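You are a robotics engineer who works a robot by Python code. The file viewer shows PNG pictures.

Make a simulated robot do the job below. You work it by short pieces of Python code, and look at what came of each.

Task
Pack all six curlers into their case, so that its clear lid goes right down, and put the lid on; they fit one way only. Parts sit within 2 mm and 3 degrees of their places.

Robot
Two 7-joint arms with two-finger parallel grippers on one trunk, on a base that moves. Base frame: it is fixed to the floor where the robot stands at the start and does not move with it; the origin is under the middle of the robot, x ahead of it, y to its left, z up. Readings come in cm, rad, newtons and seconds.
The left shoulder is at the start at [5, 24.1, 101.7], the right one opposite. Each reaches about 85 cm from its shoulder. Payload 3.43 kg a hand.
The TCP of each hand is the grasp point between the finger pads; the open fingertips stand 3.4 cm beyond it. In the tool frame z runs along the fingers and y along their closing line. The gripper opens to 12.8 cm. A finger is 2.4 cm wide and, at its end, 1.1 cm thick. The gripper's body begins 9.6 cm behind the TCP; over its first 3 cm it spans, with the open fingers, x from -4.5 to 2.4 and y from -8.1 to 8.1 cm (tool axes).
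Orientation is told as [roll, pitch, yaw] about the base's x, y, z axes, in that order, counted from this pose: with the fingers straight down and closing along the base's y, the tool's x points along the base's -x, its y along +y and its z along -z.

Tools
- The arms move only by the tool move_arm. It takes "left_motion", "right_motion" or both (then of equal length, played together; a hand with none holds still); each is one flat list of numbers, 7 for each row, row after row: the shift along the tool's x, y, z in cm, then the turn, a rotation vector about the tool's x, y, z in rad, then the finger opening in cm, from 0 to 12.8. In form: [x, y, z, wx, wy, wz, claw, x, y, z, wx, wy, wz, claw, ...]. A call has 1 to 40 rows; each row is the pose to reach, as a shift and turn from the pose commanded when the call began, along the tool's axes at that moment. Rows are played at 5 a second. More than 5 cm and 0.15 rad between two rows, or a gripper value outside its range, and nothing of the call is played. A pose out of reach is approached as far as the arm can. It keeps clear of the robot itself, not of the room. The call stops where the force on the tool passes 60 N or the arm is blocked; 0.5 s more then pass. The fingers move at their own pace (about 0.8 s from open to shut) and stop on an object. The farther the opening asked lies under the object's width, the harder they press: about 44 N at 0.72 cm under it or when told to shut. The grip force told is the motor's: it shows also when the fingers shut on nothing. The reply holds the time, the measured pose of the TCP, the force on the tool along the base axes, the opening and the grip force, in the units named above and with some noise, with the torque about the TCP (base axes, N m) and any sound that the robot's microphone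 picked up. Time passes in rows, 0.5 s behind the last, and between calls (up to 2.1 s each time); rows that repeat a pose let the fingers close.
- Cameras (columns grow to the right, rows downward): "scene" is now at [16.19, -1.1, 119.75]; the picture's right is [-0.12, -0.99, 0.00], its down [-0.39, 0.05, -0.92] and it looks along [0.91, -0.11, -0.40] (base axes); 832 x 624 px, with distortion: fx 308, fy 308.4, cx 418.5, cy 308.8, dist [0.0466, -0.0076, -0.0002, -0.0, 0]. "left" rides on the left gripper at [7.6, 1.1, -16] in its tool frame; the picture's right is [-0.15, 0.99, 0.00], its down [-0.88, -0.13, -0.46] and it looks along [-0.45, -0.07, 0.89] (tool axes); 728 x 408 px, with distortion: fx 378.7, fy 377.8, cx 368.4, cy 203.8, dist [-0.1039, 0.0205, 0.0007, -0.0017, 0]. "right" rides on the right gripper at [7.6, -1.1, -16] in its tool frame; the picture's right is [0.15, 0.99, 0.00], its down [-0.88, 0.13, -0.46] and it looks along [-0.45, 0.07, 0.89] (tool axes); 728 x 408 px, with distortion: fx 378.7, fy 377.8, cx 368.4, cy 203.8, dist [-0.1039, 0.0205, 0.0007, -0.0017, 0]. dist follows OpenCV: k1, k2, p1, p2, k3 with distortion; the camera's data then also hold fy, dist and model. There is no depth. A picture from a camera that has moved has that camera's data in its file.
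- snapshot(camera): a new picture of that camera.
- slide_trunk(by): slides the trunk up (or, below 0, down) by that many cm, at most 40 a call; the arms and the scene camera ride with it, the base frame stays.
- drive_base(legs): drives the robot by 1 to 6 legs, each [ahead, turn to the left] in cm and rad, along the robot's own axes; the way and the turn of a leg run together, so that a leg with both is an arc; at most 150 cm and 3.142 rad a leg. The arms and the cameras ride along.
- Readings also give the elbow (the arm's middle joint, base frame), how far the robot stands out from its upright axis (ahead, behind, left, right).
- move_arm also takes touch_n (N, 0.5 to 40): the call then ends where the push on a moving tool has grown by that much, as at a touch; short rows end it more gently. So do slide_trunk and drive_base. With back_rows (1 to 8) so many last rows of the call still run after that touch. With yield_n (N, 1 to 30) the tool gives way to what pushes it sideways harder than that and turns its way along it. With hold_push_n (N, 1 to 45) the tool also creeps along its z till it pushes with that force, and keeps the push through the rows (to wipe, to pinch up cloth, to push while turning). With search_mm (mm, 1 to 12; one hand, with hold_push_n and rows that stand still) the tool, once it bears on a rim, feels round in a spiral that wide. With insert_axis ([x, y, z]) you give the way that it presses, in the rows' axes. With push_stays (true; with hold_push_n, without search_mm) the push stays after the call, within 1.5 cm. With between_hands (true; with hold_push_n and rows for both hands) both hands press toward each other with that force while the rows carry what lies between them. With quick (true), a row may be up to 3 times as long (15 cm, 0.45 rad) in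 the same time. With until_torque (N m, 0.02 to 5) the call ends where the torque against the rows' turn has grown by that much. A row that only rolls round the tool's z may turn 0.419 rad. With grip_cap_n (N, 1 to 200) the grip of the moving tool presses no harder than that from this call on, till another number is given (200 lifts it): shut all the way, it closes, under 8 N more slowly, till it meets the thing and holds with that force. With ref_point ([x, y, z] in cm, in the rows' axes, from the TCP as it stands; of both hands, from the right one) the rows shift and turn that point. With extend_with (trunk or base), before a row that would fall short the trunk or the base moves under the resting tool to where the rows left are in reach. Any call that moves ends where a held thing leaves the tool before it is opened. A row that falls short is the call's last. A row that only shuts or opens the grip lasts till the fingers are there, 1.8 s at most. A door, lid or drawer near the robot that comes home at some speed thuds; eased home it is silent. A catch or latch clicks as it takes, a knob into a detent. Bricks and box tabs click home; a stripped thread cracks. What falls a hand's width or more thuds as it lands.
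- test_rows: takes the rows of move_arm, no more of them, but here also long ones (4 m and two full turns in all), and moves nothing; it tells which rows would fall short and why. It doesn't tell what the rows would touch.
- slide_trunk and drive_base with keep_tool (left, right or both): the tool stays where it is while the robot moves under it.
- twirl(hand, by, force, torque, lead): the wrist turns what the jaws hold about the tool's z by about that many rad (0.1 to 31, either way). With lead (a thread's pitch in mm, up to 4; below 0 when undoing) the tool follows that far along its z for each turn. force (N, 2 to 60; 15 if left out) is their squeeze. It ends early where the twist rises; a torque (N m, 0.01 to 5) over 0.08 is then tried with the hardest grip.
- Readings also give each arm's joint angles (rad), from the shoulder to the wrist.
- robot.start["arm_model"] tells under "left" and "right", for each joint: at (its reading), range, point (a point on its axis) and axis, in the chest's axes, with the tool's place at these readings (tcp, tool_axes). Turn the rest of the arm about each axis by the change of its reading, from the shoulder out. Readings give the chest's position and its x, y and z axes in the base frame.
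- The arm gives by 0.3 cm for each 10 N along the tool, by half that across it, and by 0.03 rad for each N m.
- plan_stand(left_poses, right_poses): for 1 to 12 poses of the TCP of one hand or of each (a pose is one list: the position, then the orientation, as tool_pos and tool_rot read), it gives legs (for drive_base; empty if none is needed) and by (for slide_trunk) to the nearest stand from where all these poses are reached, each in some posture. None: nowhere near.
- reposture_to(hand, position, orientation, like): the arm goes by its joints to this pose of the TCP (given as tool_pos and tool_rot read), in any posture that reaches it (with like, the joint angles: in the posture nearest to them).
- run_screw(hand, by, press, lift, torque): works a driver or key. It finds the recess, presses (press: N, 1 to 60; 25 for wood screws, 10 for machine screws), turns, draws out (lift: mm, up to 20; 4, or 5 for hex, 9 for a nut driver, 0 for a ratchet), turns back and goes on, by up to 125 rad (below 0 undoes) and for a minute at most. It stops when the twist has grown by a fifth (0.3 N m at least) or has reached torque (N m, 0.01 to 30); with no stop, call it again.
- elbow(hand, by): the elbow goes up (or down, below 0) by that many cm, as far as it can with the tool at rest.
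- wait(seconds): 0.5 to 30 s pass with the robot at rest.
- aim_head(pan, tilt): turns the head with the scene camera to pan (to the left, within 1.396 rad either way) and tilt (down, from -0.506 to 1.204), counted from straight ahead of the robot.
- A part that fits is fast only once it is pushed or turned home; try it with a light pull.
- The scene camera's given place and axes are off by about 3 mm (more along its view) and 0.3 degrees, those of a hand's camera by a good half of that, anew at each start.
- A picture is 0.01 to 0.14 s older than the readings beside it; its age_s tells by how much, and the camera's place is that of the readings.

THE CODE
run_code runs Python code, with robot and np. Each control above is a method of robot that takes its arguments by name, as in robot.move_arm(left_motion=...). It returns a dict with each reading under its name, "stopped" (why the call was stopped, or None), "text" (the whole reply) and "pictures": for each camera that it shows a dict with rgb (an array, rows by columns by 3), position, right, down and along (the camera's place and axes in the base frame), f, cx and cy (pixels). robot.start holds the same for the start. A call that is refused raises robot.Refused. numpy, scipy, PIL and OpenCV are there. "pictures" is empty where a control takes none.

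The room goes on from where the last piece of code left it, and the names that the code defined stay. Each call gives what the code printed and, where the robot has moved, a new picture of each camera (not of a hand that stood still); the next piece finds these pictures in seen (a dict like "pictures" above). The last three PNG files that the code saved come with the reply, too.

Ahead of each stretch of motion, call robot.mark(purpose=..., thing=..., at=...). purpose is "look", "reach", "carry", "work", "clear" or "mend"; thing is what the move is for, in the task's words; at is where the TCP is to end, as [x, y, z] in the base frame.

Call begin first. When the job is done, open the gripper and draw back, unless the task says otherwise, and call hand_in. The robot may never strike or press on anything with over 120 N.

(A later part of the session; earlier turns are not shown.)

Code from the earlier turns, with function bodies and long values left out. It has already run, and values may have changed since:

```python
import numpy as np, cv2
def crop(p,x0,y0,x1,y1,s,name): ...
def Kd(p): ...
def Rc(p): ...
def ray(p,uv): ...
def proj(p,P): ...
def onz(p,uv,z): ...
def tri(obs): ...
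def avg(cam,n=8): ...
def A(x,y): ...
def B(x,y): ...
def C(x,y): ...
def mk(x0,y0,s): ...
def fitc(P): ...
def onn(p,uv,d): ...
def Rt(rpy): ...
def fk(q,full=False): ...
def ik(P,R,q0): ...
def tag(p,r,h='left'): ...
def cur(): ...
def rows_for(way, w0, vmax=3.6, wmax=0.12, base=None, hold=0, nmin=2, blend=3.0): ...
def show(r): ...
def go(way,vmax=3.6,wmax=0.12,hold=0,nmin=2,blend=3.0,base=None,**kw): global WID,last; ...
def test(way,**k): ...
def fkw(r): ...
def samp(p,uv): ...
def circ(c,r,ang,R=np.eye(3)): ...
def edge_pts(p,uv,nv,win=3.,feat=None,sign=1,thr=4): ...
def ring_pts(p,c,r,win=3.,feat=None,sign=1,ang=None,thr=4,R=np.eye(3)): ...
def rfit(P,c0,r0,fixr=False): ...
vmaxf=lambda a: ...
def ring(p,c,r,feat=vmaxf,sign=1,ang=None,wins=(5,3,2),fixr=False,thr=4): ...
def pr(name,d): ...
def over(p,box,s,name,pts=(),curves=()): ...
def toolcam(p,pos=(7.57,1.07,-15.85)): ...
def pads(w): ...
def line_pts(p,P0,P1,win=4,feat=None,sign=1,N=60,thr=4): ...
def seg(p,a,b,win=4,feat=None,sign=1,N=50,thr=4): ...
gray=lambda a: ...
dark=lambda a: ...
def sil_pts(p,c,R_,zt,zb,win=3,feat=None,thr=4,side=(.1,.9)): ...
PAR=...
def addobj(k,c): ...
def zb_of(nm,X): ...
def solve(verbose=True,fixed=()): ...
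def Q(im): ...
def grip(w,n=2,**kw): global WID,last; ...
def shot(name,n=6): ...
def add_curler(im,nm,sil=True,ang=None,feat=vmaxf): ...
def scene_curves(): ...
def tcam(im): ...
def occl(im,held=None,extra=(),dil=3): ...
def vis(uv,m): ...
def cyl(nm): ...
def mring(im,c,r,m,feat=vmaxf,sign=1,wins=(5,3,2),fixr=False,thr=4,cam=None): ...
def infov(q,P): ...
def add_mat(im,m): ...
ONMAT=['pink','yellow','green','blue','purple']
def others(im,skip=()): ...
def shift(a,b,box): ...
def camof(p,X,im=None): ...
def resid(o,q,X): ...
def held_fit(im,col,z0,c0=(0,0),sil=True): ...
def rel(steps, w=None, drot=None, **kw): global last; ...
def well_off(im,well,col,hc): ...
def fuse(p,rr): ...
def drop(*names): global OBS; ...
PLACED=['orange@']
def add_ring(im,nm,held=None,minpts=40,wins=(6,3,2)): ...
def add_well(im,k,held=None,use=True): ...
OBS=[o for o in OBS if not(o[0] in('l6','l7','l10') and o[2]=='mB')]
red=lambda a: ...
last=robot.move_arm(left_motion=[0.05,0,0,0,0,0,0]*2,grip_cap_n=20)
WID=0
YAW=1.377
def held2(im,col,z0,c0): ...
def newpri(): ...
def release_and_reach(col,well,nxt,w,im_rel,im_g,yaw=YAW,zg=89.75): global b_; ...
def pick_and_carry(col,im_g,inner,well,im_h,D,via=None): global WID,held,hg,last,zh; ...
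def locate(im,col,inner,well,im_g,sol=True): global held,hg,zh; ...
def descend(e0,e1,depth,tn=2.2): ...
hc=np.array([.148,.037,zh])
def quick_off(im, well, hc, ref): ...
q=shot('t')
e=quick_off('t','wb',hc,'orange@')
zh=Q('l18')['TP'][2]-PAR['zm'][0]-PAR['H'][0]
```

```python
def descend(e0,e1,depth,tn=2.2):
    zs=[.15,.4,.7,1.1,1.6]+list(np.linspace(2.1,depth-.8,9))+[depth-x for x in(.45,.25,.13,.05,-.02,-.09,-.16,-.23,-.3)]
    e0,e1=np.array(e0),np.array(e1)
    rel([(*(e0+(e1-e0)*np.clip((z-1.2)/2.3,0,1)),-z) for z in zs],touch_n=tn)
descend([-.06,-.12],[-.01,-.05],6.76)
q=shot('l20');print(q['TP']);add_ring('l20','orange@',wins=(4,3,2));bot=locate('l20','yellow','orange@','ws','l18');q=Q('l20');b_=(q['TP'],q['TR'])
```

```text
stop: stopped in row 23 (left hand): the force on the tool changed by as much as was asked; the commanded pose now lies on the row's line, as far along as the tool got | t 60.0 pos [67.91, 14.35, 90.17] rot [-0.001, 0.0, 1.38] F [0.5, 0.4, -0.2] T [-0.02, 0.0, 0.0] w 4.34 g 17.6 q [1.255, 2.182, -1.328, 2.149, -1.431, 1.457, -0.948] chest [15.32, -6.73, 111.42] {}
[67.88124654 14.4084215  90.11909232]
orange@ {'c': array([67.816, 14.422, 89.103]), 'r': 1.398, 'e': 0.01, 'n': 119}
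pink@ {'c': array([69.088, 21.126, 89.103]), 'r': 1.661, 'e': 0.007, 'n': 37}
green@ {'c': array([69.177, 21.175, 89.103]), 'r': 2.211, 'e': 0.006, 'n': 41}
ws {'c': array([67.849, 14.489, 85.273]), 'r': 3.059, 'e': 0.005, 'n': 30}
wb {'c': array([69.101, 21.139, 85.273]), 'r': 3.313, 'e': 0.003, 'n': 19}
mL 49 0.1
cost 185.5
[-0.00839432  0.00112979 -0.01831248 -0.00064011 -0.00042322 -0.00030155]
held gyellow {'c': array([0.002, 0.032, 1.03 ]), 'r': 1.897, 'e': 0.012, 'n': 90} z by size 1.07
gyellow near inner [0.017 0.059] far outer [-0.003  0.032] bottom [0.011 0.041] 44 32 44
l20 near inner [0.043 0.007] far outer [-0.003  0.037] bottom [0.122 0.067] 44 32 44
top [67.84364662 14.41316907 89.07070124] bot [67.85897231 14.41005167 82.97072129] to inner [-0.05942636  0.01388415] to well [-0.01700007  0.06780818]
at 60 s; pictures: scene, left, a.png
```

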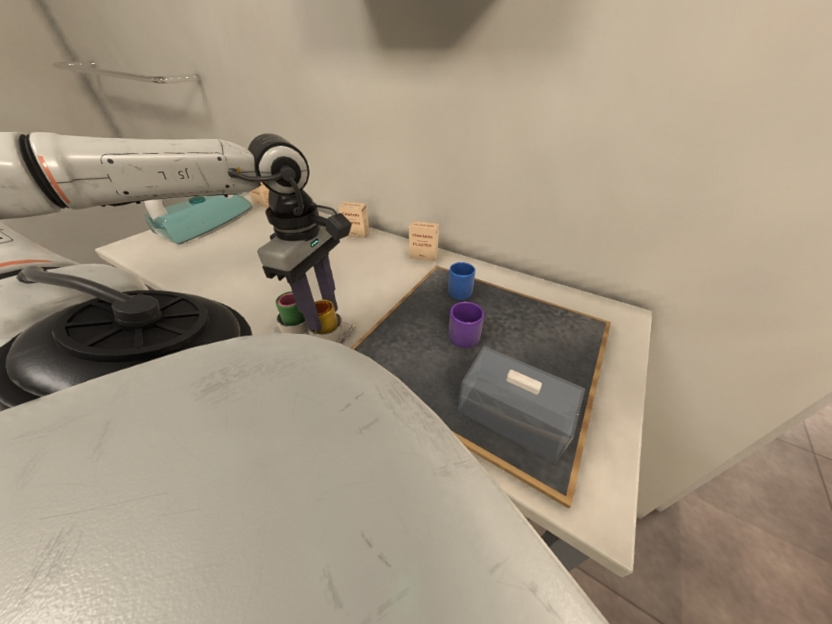

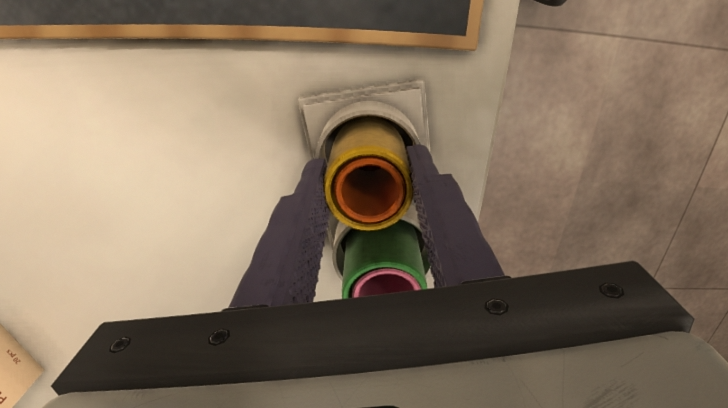

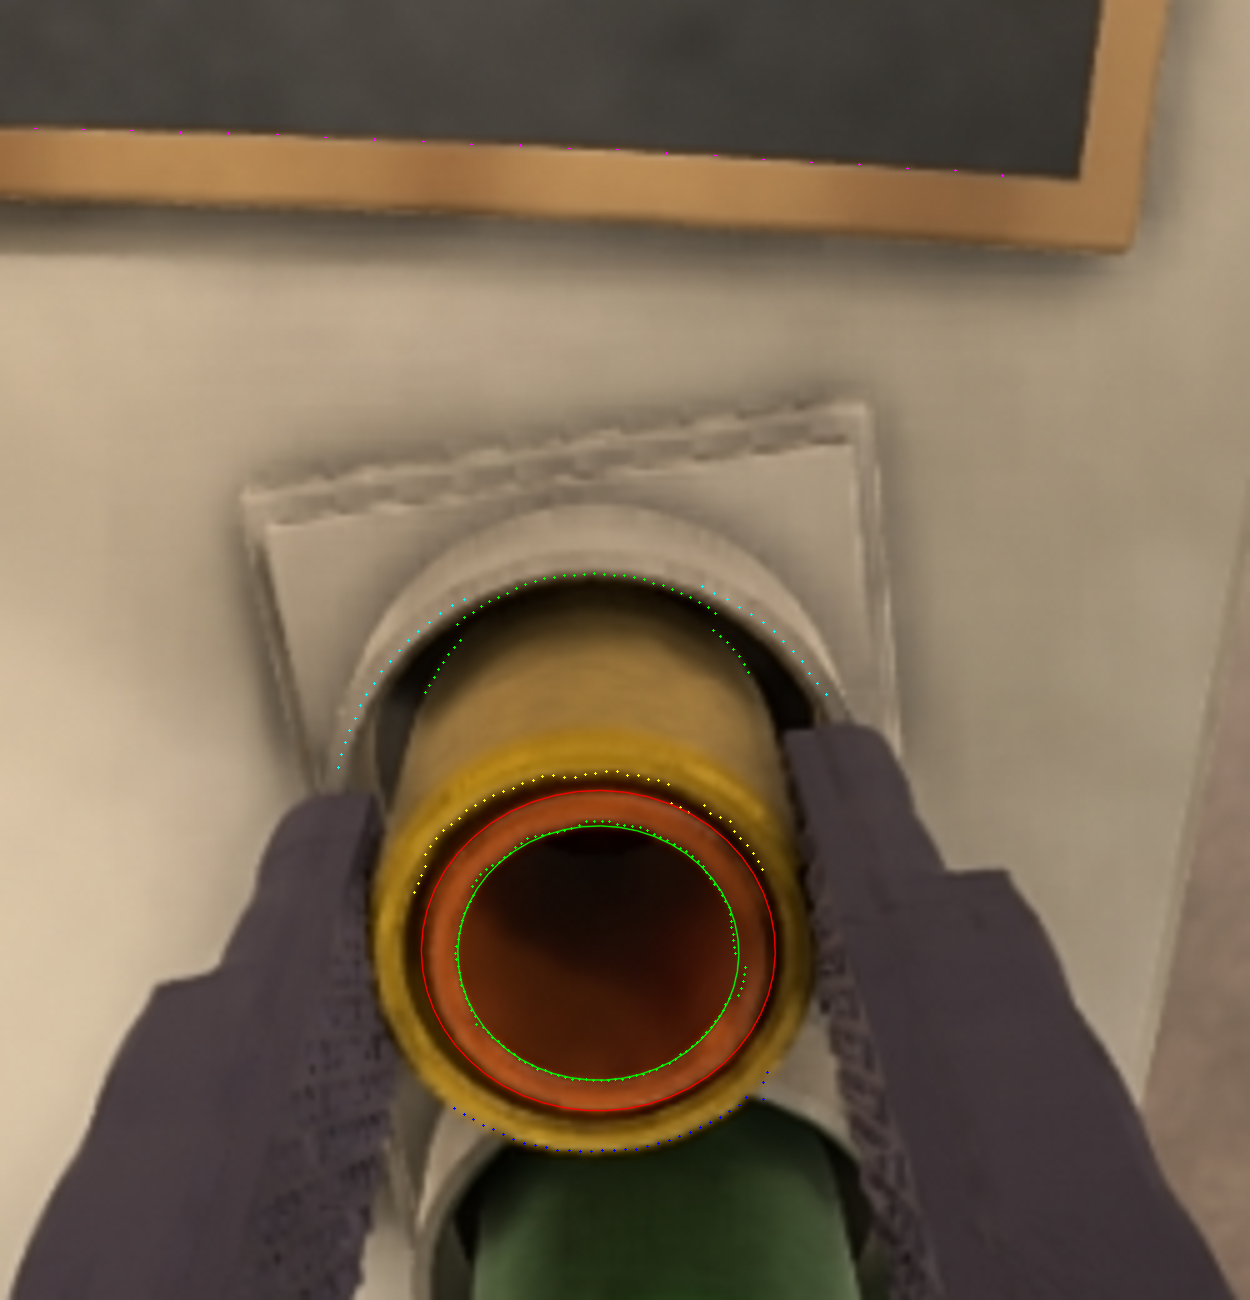

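```python
drop('gyellow')
release_and_reach('yellow','ws','purple',7.6,'l21','l22')
for k in ('orange@','yellow@'): add_ring('l21',k,wins=(3,2,2))
add_well('l21','ws');add_mat('l21',occl('l21',None,others('l21')))
for k in ONMAT: add_ring('l22',k)
add_mat('l22',occl('l22',None,others('l22')));newpri();solve(False)
print(PAR['c_orange@']-PAR['c_ws'],PAR['c_yellow@']-PAR['c_ws'],PAR['c_pink@']-PAR['c_wb'],PAR['c_green@']-PAR['c_wb'])
zh=Q('l22')['TP'][2]-PAR['zm'][0]-PAR['H'][0];h=held_fit('l22','purple',zh)
over(Q('l21'),(220,40,540,300),5,'a.png',[o[3] for o in OBS if o[0]=='l21'])
```

```text
stop: None | t 60.8 pos [67.91, 14.35, 90.17] rot [-0.001, 0.0, 1.38] F [-0.2, 0.3, -0.1] T [0.01, 0.01, 0.0] w 7.56 g 0.1 q [1.255, 2.182, -1.328, 2.149, -1.431, 1.457, -0.948] chest [15.32, -6.73, 111.42] {'left_mean force': [-0.04, 0.24, -0.06], 'right_mean force': [0.12, 0.13, 0.24]}
stop: None | t 64.4 pos [70.92, -11.98, 89.71] rot [0.005, 0.002, 1.378] F [0.9, 0.5, -0.2] T [-0.04, 0.02, -0.03] w 7.56 g 0.0 q [1.138, 1.243, -0.986, 1.899, -1.641, 1.777, -0.321] chest [15.27, -6.83, 111.22] {}
[ 70.85919147 -12.04099632  89.75542274] [np.float64(71.04064648760033), np.float64(-12.002277706040445), 89.75]
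orange@ {'c': array([67.812, 14.427, 89.103]), 'r': 1.398, 'e': 0.01, 'n': 120}
yellow@ {'c': array([67.848, 14.403, 89.103]), 'r': 1.9, 'e': 0.006, 'n': 120}
ws {'c': array([67.855, 14.476, 85.275]), 'r': 3.058, 'e': 0.007, 'n': 61}
mL 49 0.04
blue {'c': array([ 84.789, -10.322,  88.859]), 'r': 2.388, 'e': 0.005, 'n': 67}
purple {'c': array([ 71.03 , -12.018,  88.859]), 'r': 2.645, 'e': 0.01, 'n': 120}
mF 25 0.47
mB 35 0.17
cost 203.0
[-0.04257488 -0.05502719] [-0.00646016 -0.07919887] [-0.06673973 -0.05160446] [ 0.01265406 -0.03035694]
held l22 {'c': array([-0.107, -0.121,  0.912]), 'r': 2.689, 'e': 0.016, 'n': 90} z by size 0.69
at 64 s; pictures: scene, left, a.png
```

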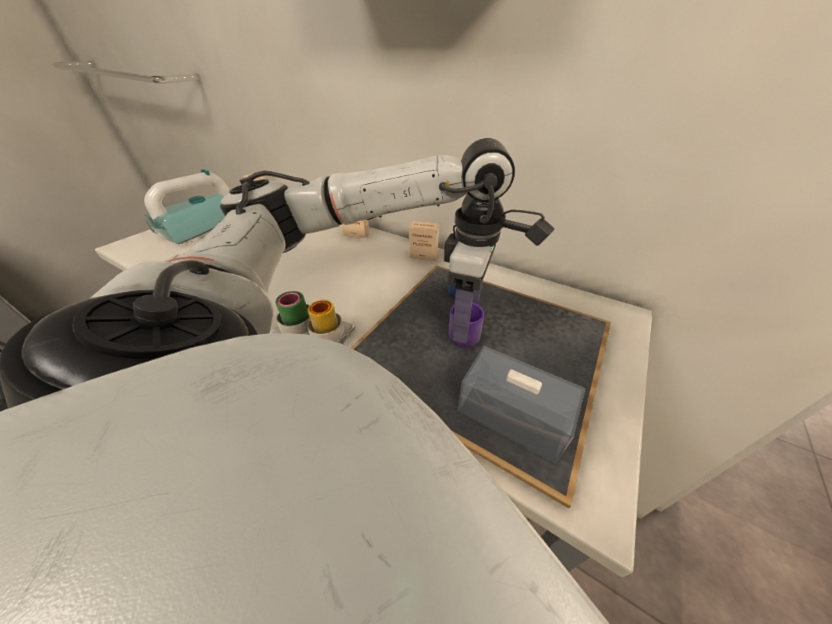

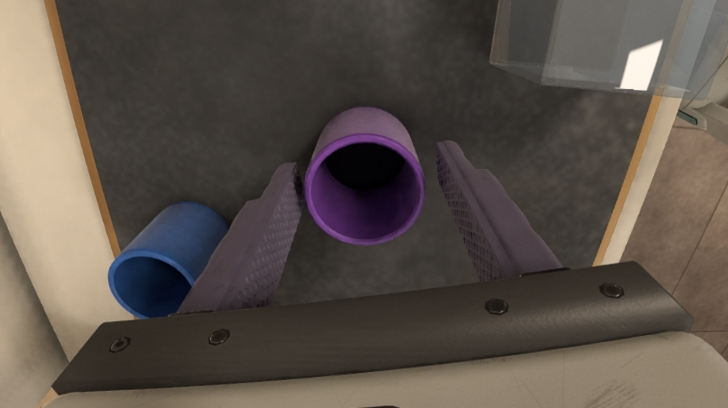

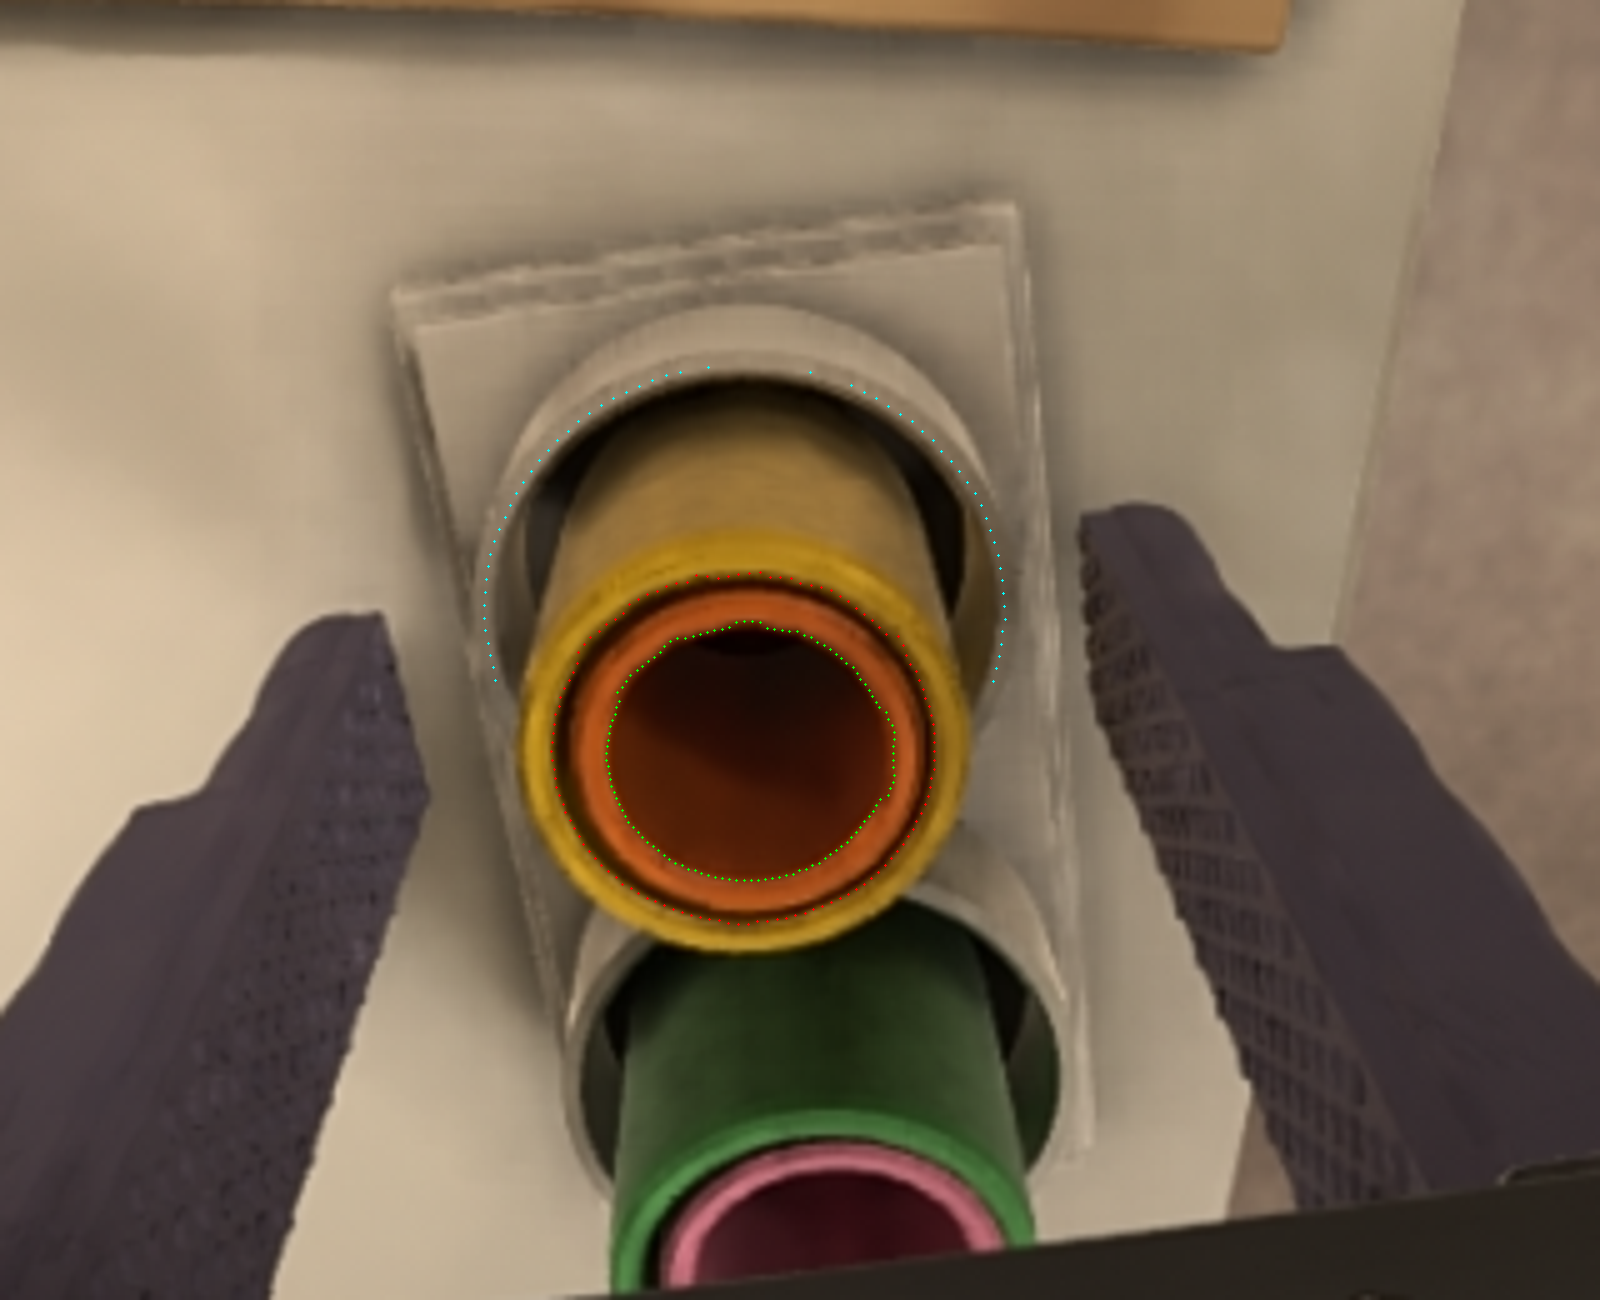

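```python
pick_and_carry('purple','l22','green@','wb','l23',6.0)
bot=locate('l23','purple','green@','wb','l22')
```

```text
held l22 {'c': array([-0.107, -0.121,  0.912]), 'r': 2.689, 'e': 0.016, 'n': 90} z by size 0.69
stop: None | t 65.3 pos [71.11, -11.98, 89.66] rot [0.006, 0.004, 1.37] F [-0.1, 0.3, 0.6] T [0.0, -0.02, 0.04] w 5.95 g 0.4 q [1.138, 1.239, -0.986, 1.888, -1.642, 1.777, -0.333] chest [15.28, -6.83, 111.22] {}
held gpurple {'c': array([-0.166,  0.097,  0.912]), 'r': 2.712, 'e': 0.014, 'n': 82} z by size 0.54
gpurple near inner [-0.085  0.082] far outer [-0.122  0.028] bottom [-0.121  0.017] 44 32 44
[69.20273172 20.93214188] 90.01874215985912
stop: None | t 69.5 pos [69.09, 20.81, 96.88] rot [0.001, -0.003, 1.376] F [-0.1, -0.1, 0.2] T [0.01, 0.0, -0.01] w 5.81 g 16.3 q [1.349, 2.262, -1.192, 1.972, -1.363, 1.703, -1.178] chest [15.29, -6.72, 111.27] {}
[69.08563157 20.918509   96.83547638]
orange@ {'c': array([67.812, 14.417, 89.107]), 'r': 1.394, 'e': 0.006, 'n': 120}
yellow@ {'c': array([67.831, 14.405, 89.107]), 'r': 1.903, 'e': 0.012, 'n': 120}
ws {'c': array([67.841, 14.436, 85.275]), 'r': 3.057, 'e': 0.006, 'n': 46}
wb {'c': array([69.138, 21.127, 85.275]), 'r': 3.312, 'e': 0.008, 'n': 47}
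cost 215.4
[-0.00066456  0.00498912 -0.02773224  0.00080633  0.00033138 -0.0004112 ]
held gpurple {'c': array([-0.168,  0.097,  0.915]), 'r': 2.713, 'e': 0.014, 'n': 82} z by size 0.54
gpurple near inner [-0.086  0.081] far outer [-0.123  0.027] bottom [-0.122  0.017] 44 32 44
l23 near inner [-0.083  0.056] far outer [-0.115  0.023] bottom [-0.154 -0.021] 44 32 44
top [69.02268697 21.11034085 95.89337606] bot [69.02594557 21.13225463 89.79341629] to inner [ 0.12088931 -0.03206511] to well [ 0.10689728 -0.00348218]
at 69 s; pictures: scene, left, a.png
```

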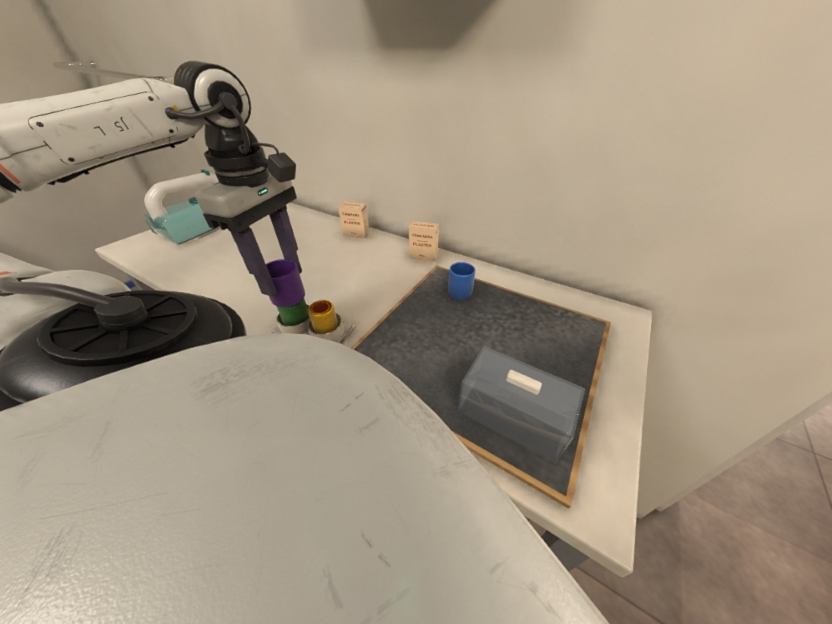

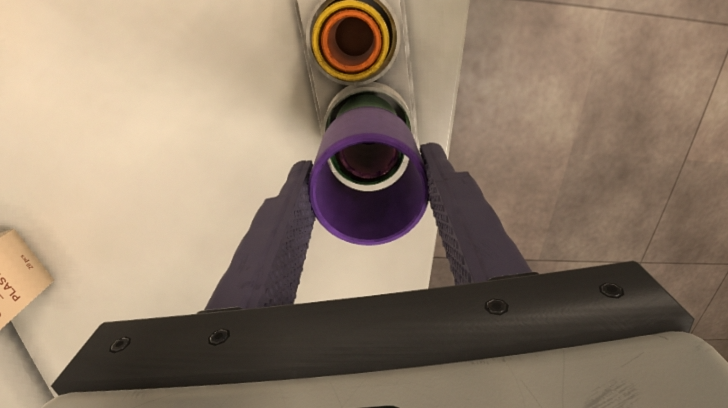

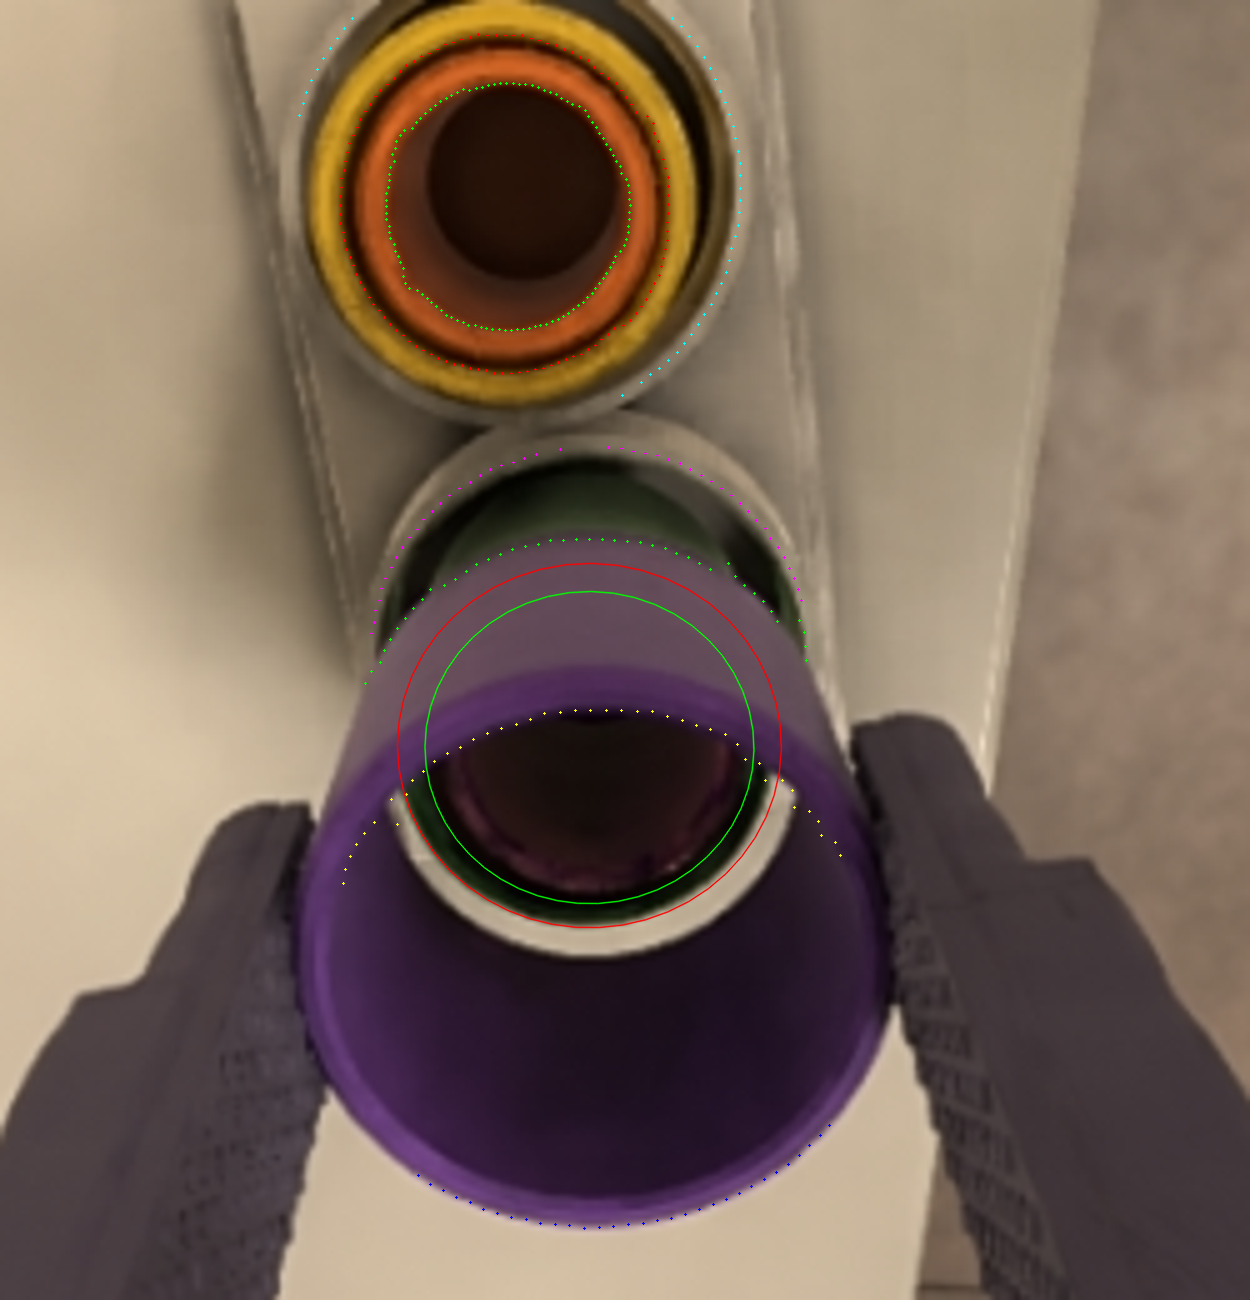

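```python
def bore(im,col,inner,well,hc):
    q=Q(im);tc=tcam(im);ri=PAR['r_'+col][0];cb=hc+[0,0,6.1]
    uv=ring_pts(tc,cb,ri+.03,2.5,gray,-1,np.arange(125,236,3.));c1,_,e1=rfit(onz(tc,uv,cb[2]),cb,ri+.03,True)
    ci=q['TR'].T@(np.r_[PAR['c_'+inner],PAR['zf']+PAR['H']]-q['TP']);ro=PAR['r_'+inner[:-1]][0]+.33
    uv2=ring_pts(tc,ci,ro,2.5,gray,1,np.arange(125,236,3.));c2,_,e2=rfit(onz(tc,uv2,ci[2]),ci,ro,True)
    print('held bottom',c1,len(uv),e1,'inner top',c2,len(uv2),e2,'model inner',ci,'direct need',(q['TR']@np.r_[c2-c1,0])[:2])
    bot=q['TP']+q['TR']@cb;print('to inner',PAR['c_'+inner]-bot[:2],'to well',PAR['c_'+well]-bot[:2],'TP',q['TP'])
hc=np.array([-.115,.03,zh]);bore('l23','purple','green@','wb',hc)
```

```text
held bottom [-0.10346976 -0.00012353] 37 0.005187732396319866 inner top [-0.13454813 -0.09186674] 37 0.005784206501729283 model inner [-0.15735896 -0.02792061  7.70386141] direct need [0.09601529 0.01279601]
to inner [0.06537235 0.03286545] to well [0.05138031 0.06144838] TP [69.08496701 20.92349812 96.80774414]
at 69 s; pictures: none, as the robot has not moved
```

```python
descend([.09,.08],[.11,.15],6.85)
q=shot('l24');print(q['TP']);held2('l24','purple',zh,hc);e=quick_off('l24','wb',hc,'orange@');b_=(q['TP'],q['TR']);crop(q,250,0,500,260,5,'a.png')
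```

```text
stop: stopped in row 13 (left hand): the force on the tool changed by as much as was asked; the commanded pose now lies on the row's line, as far along as the tool got | t 72.6 pos [69.36, 20.88, 92.16] rot [0.001, -0.003, 1.376] F [0.1, 0.2, -0.6] T [0.02, 0.04, 0.0] w 5.81 g 17.4 q [1.347, 2.267, -1.344, 1.998, -1.422, 1.56, -1.182] chest [15.28, -6.72, 111.26] {}
[69.33036278 20.95261653 92.23034324]
l24 near inner [-0.082  0.032] far outer [-0.113  0.022] bottom [-0.101  0.005] 44 32 44
orange@ shift [0.0492079  0.00809954] 1.391 0.005 need [-0.14458098  0.04514649]
at 73 s; pictures: scene, left, a.png
```

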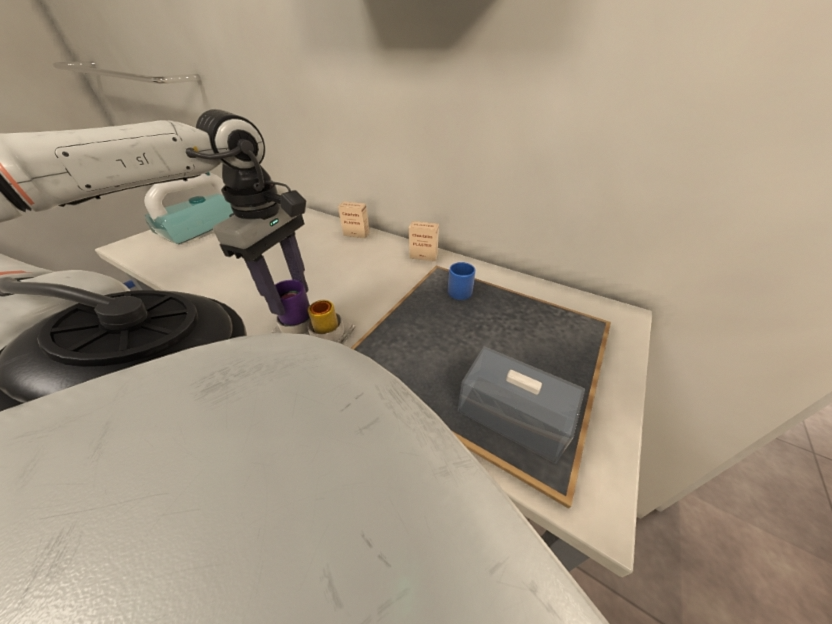

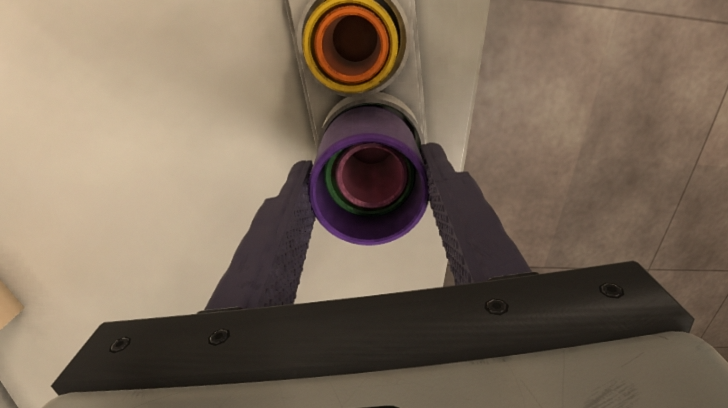

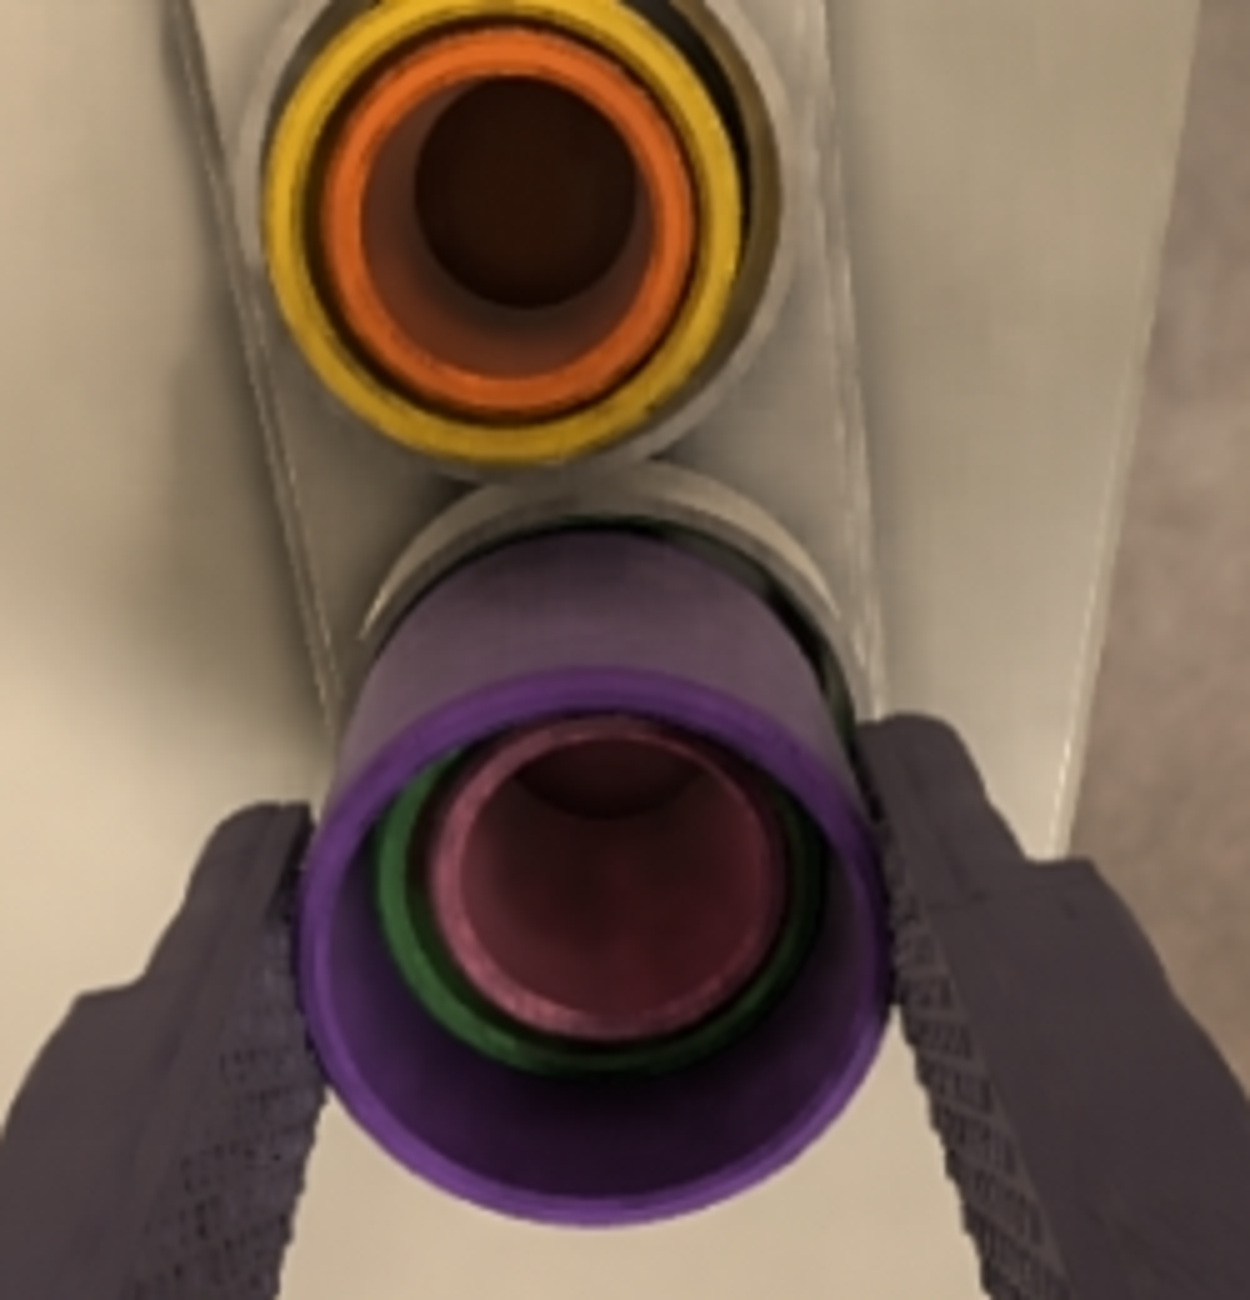

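```python
rel([(-.1,.03,.1),(-.15,.04,.08)]+[(-.15,.04,-z) for z in(.1,.35,.7,1.1,1.5,1.8,2.0,2.12,2.2,2.27,2.34,2.41,2.48,2.55)],touch_n=2.2)
drop('l24');q=shot('l24');print(q['TP']);hc=np.array([-.11,.02,zh]);held2('l24','purple',zh,hc);e=quick_off('l24','wb',hc,'orange@');b_=(q['TP'],q['TR']);crop(q,250,0,500,260,5,'a.png')
for k in PLACED: d=mring('l24',[*PAR['c_'+k],PAR['zf'][0]+PAR['H'][0]],PAR['r_'+k[:-1]][0],occl('l24'),wins=(3,2,2));print(k,d['c'][:2]-PAR['c_'+k],d['r'],d['e'])
```

```text
stop: stopped in row 15 (left hand): the force on the tool changed by as much as was asked; the commanded pose now lies on the row's line, as far along as the tool got | t 76.1 pos [69.1, 21.21, 89.98] rot [0.001, -0.003, 1.376] F [-0.4, -0.5, 0.0] T [-0.01, -0.01, 0.0] w 5.81 g 17.2 q [1.344, 2.272, -1.419, 2.012, -1.452, 1.489, -1.183] chest [15.28, -6.72, 111.27] {}
[69.04861214 21.15295342 89.96487883]
l24 near inner [-0.057  0.033] far outer [-0.113  0.021] bottom [-0.088  0.08 ] 44 32 42
orange@ shift [-0.0017921   0.07809954] 1.39 0.004 need [ 0.07792444 -0.08006627]
orange@ [-0.0027921   0.07809954] 1.39 0.004
pink@ [0.02270486 0.07924996] 1.641 0.005
green@ [0.01616512 0.07881048] 2.17 0.016
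yellow@ [0.00659512 0.06992492] 1.888 0.004
at 76 s; pictures: scene, left, a.png
```

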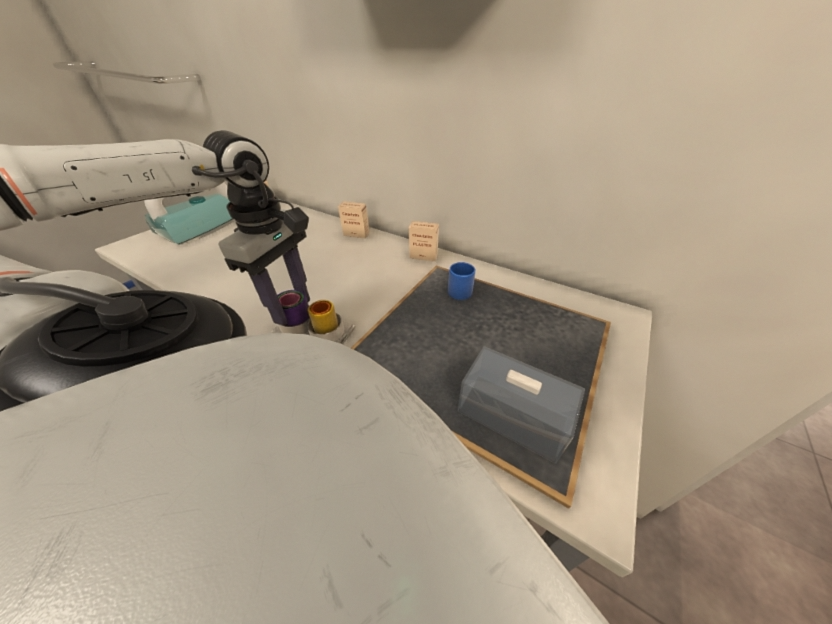

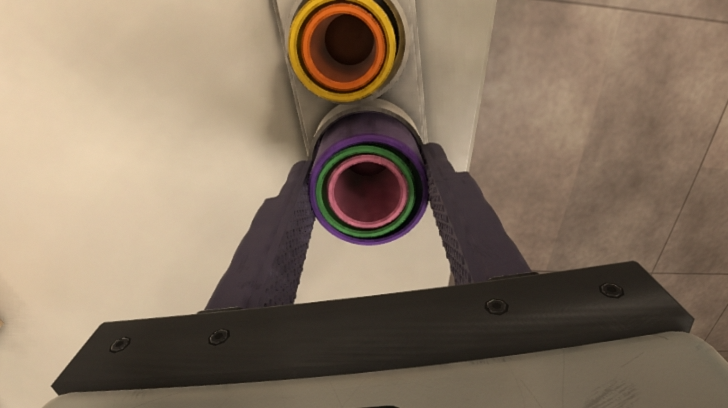

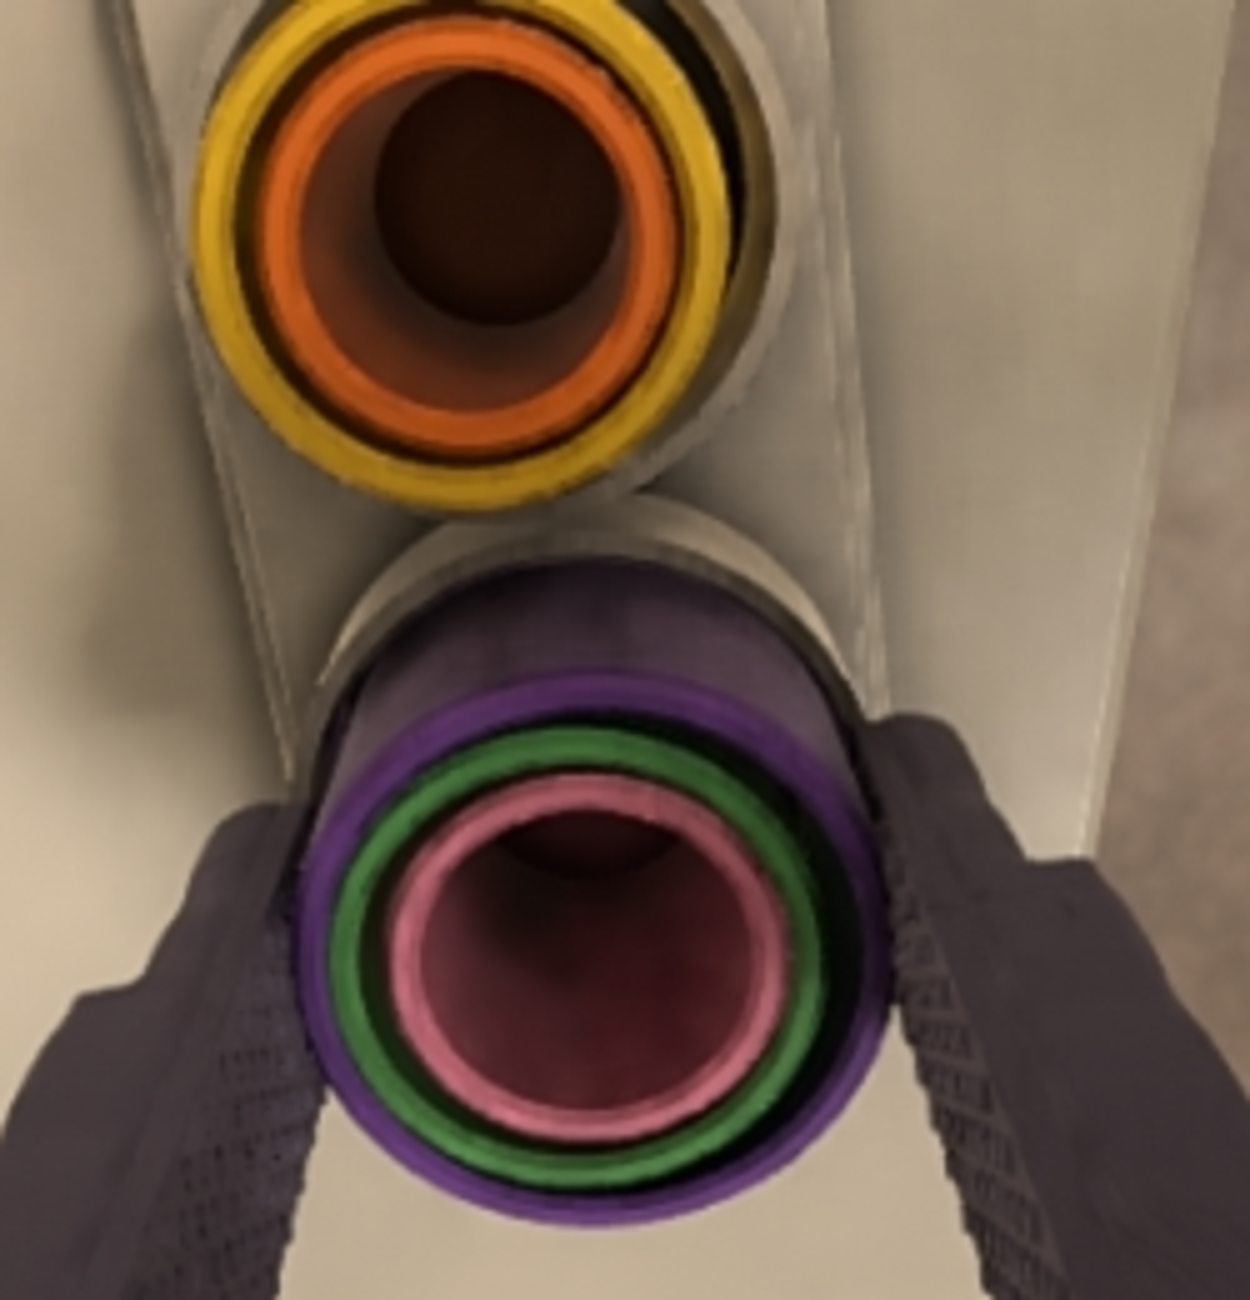

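```python
drop('gpurple','l24')
def release_and_reach(col,well,G,thing,w,im_rel,im_g,nudge=None,yaw=YAW,zt=95.5,w2=None):
    global last,WID
    P=b_[0];robot.mark(purpose='clear',thing=col+' curler',at=[P[0],P[1],zt]);w2=w2 or w
    if nudge is None: grip(w,1)
    else:
        d=[float(x) for x in Rt(last['left_tool_rot']).T@np.r_[nudge,0]]
        last=robot.move_arm(left_motion=d+[0,0,0,0]+d+[0,0,0,w],grip_cap_n=20);WID=w;show(last)
    q=shot(im_rel);addobj(col+'@',PAR['c_'+well]);PLACED.append(col+'@')
    assert last['left_width']>2*PAR['r_'+col][0]+1.2
    robot.mark(purpose='reach',thing=thing,at=G);P=q['TP']
    go([([P[0],P[1],zt],YAW,w),([G[0],G[1],zt],yaw,w2),(G,yaw,w2)],vmax=2.8,base=(P,q['TR']),blend=1.8)
    q=shot(im_g);print(q['TP'],G)
release_and_reach('purple','wb',[*PAR['c_blue'],89.75],'blue curler',7.4,'l25','l26',nudge=[.06,-.05])
for k in PLACED: add_ring('l25',k,wins=(3,2,2))
add_ring('l26','blue')
add_mat('l26',occl('l26',None,others('l26')));newpri();solve(False)
for k,w in(('orange@','ws'),('yellow@','ws'),('pink@','wb'),('green@','wb'),('purple@','wb')):print(k,PAR['c_'+k]-PAR['c_'+w])
zh=Q('l26')['TP'][2]-PAR['zm'][0]-PAR['H'][0];h=held_fit('l26','blue',zh);held2('l26','blue',zh,h['c'])
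over(Q('l25'),(220,0,540,260),5,'a.png',[o[3] for o in OBS if o[0]=='l25'])
```

```text
stop: None | t 77.0 pos [69.11, 20.99, 89.97] rot [0.001, -0.003, 1.376] F [0.4, 0.9, 0.0] T [-0.05, 0.01, -0.03] w 7.44 g 0.0 q [1.342, 2.271, -1.419, 2.011, -1.452, 1.489, -1.182] chest [15.29, -6.72, 111.27] {}
stop: None | t 81.2 pos [84.95, -10.16, 89.98] rot [-0.007, 0.003, 1.378] F [0.2, -0.4, 0.3] T [0.02, 0.01, 0.0] w 7.44 g 0.1 q [1.26, 1.119, -1.033, 1.304, -1.773, 1.775, -0.801] chest [15.29, -6.72, 111.24] {}
[ 84.93586474 -10.14764237  89.94606743] [np.float64(84.78112288363033), np.float64(-10.327757200134526), 89.75]
orange@ {'c': array([67.802, 14.42 , 89.104]), 'r': 1.388, 'e': 0.004, 'n': 120}
pink@ {'c': array([69.099, 21.074, 89.104]), 'r': 1.638, 'e': 0.005, 'n': 120}
green@ {'c': array([69.17 , 21.096, 89.104]), 'r': 2.176, 'e': 0.013, 'n': 120}
yellow@ {'c': array([67.837, 14.396, 89.104]), 'r': 1.888, 'e': 0.004, 'n': 110}
purple@ {'c': array([69.145, 21.098, 89.104]), 'r': 2.645, 'e': 0.007, 'n': 120}
blue {'c': array([ 84.692, -10.305,  88.858]), 'r': 2.401, 'e': 0.01, 'n': 120}
mL 27 -0.09
mB 27 -0.8
cost 234.7
orange@ [-0.04274055 -0.05314234]
yellow@ [-0.01294676 -0.07275272]
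pink@ [-0.06030089 -0.04966363]
green@ [ 0.01617895 -0.0301791 ]
purple@ [-0.0075888 -0.0259535]
held l26 {'c': array([0.226, 0.207, 1.062]), 'r': 2.397, 'e': 0.006, 'n': 90} z by size 1.1
l26 near inner [0.235 0.223] far outer [0.213 0.216] bottom [0.18  0.225] 44 32 44
at 81 s; pictures: scene, left, a.png
```

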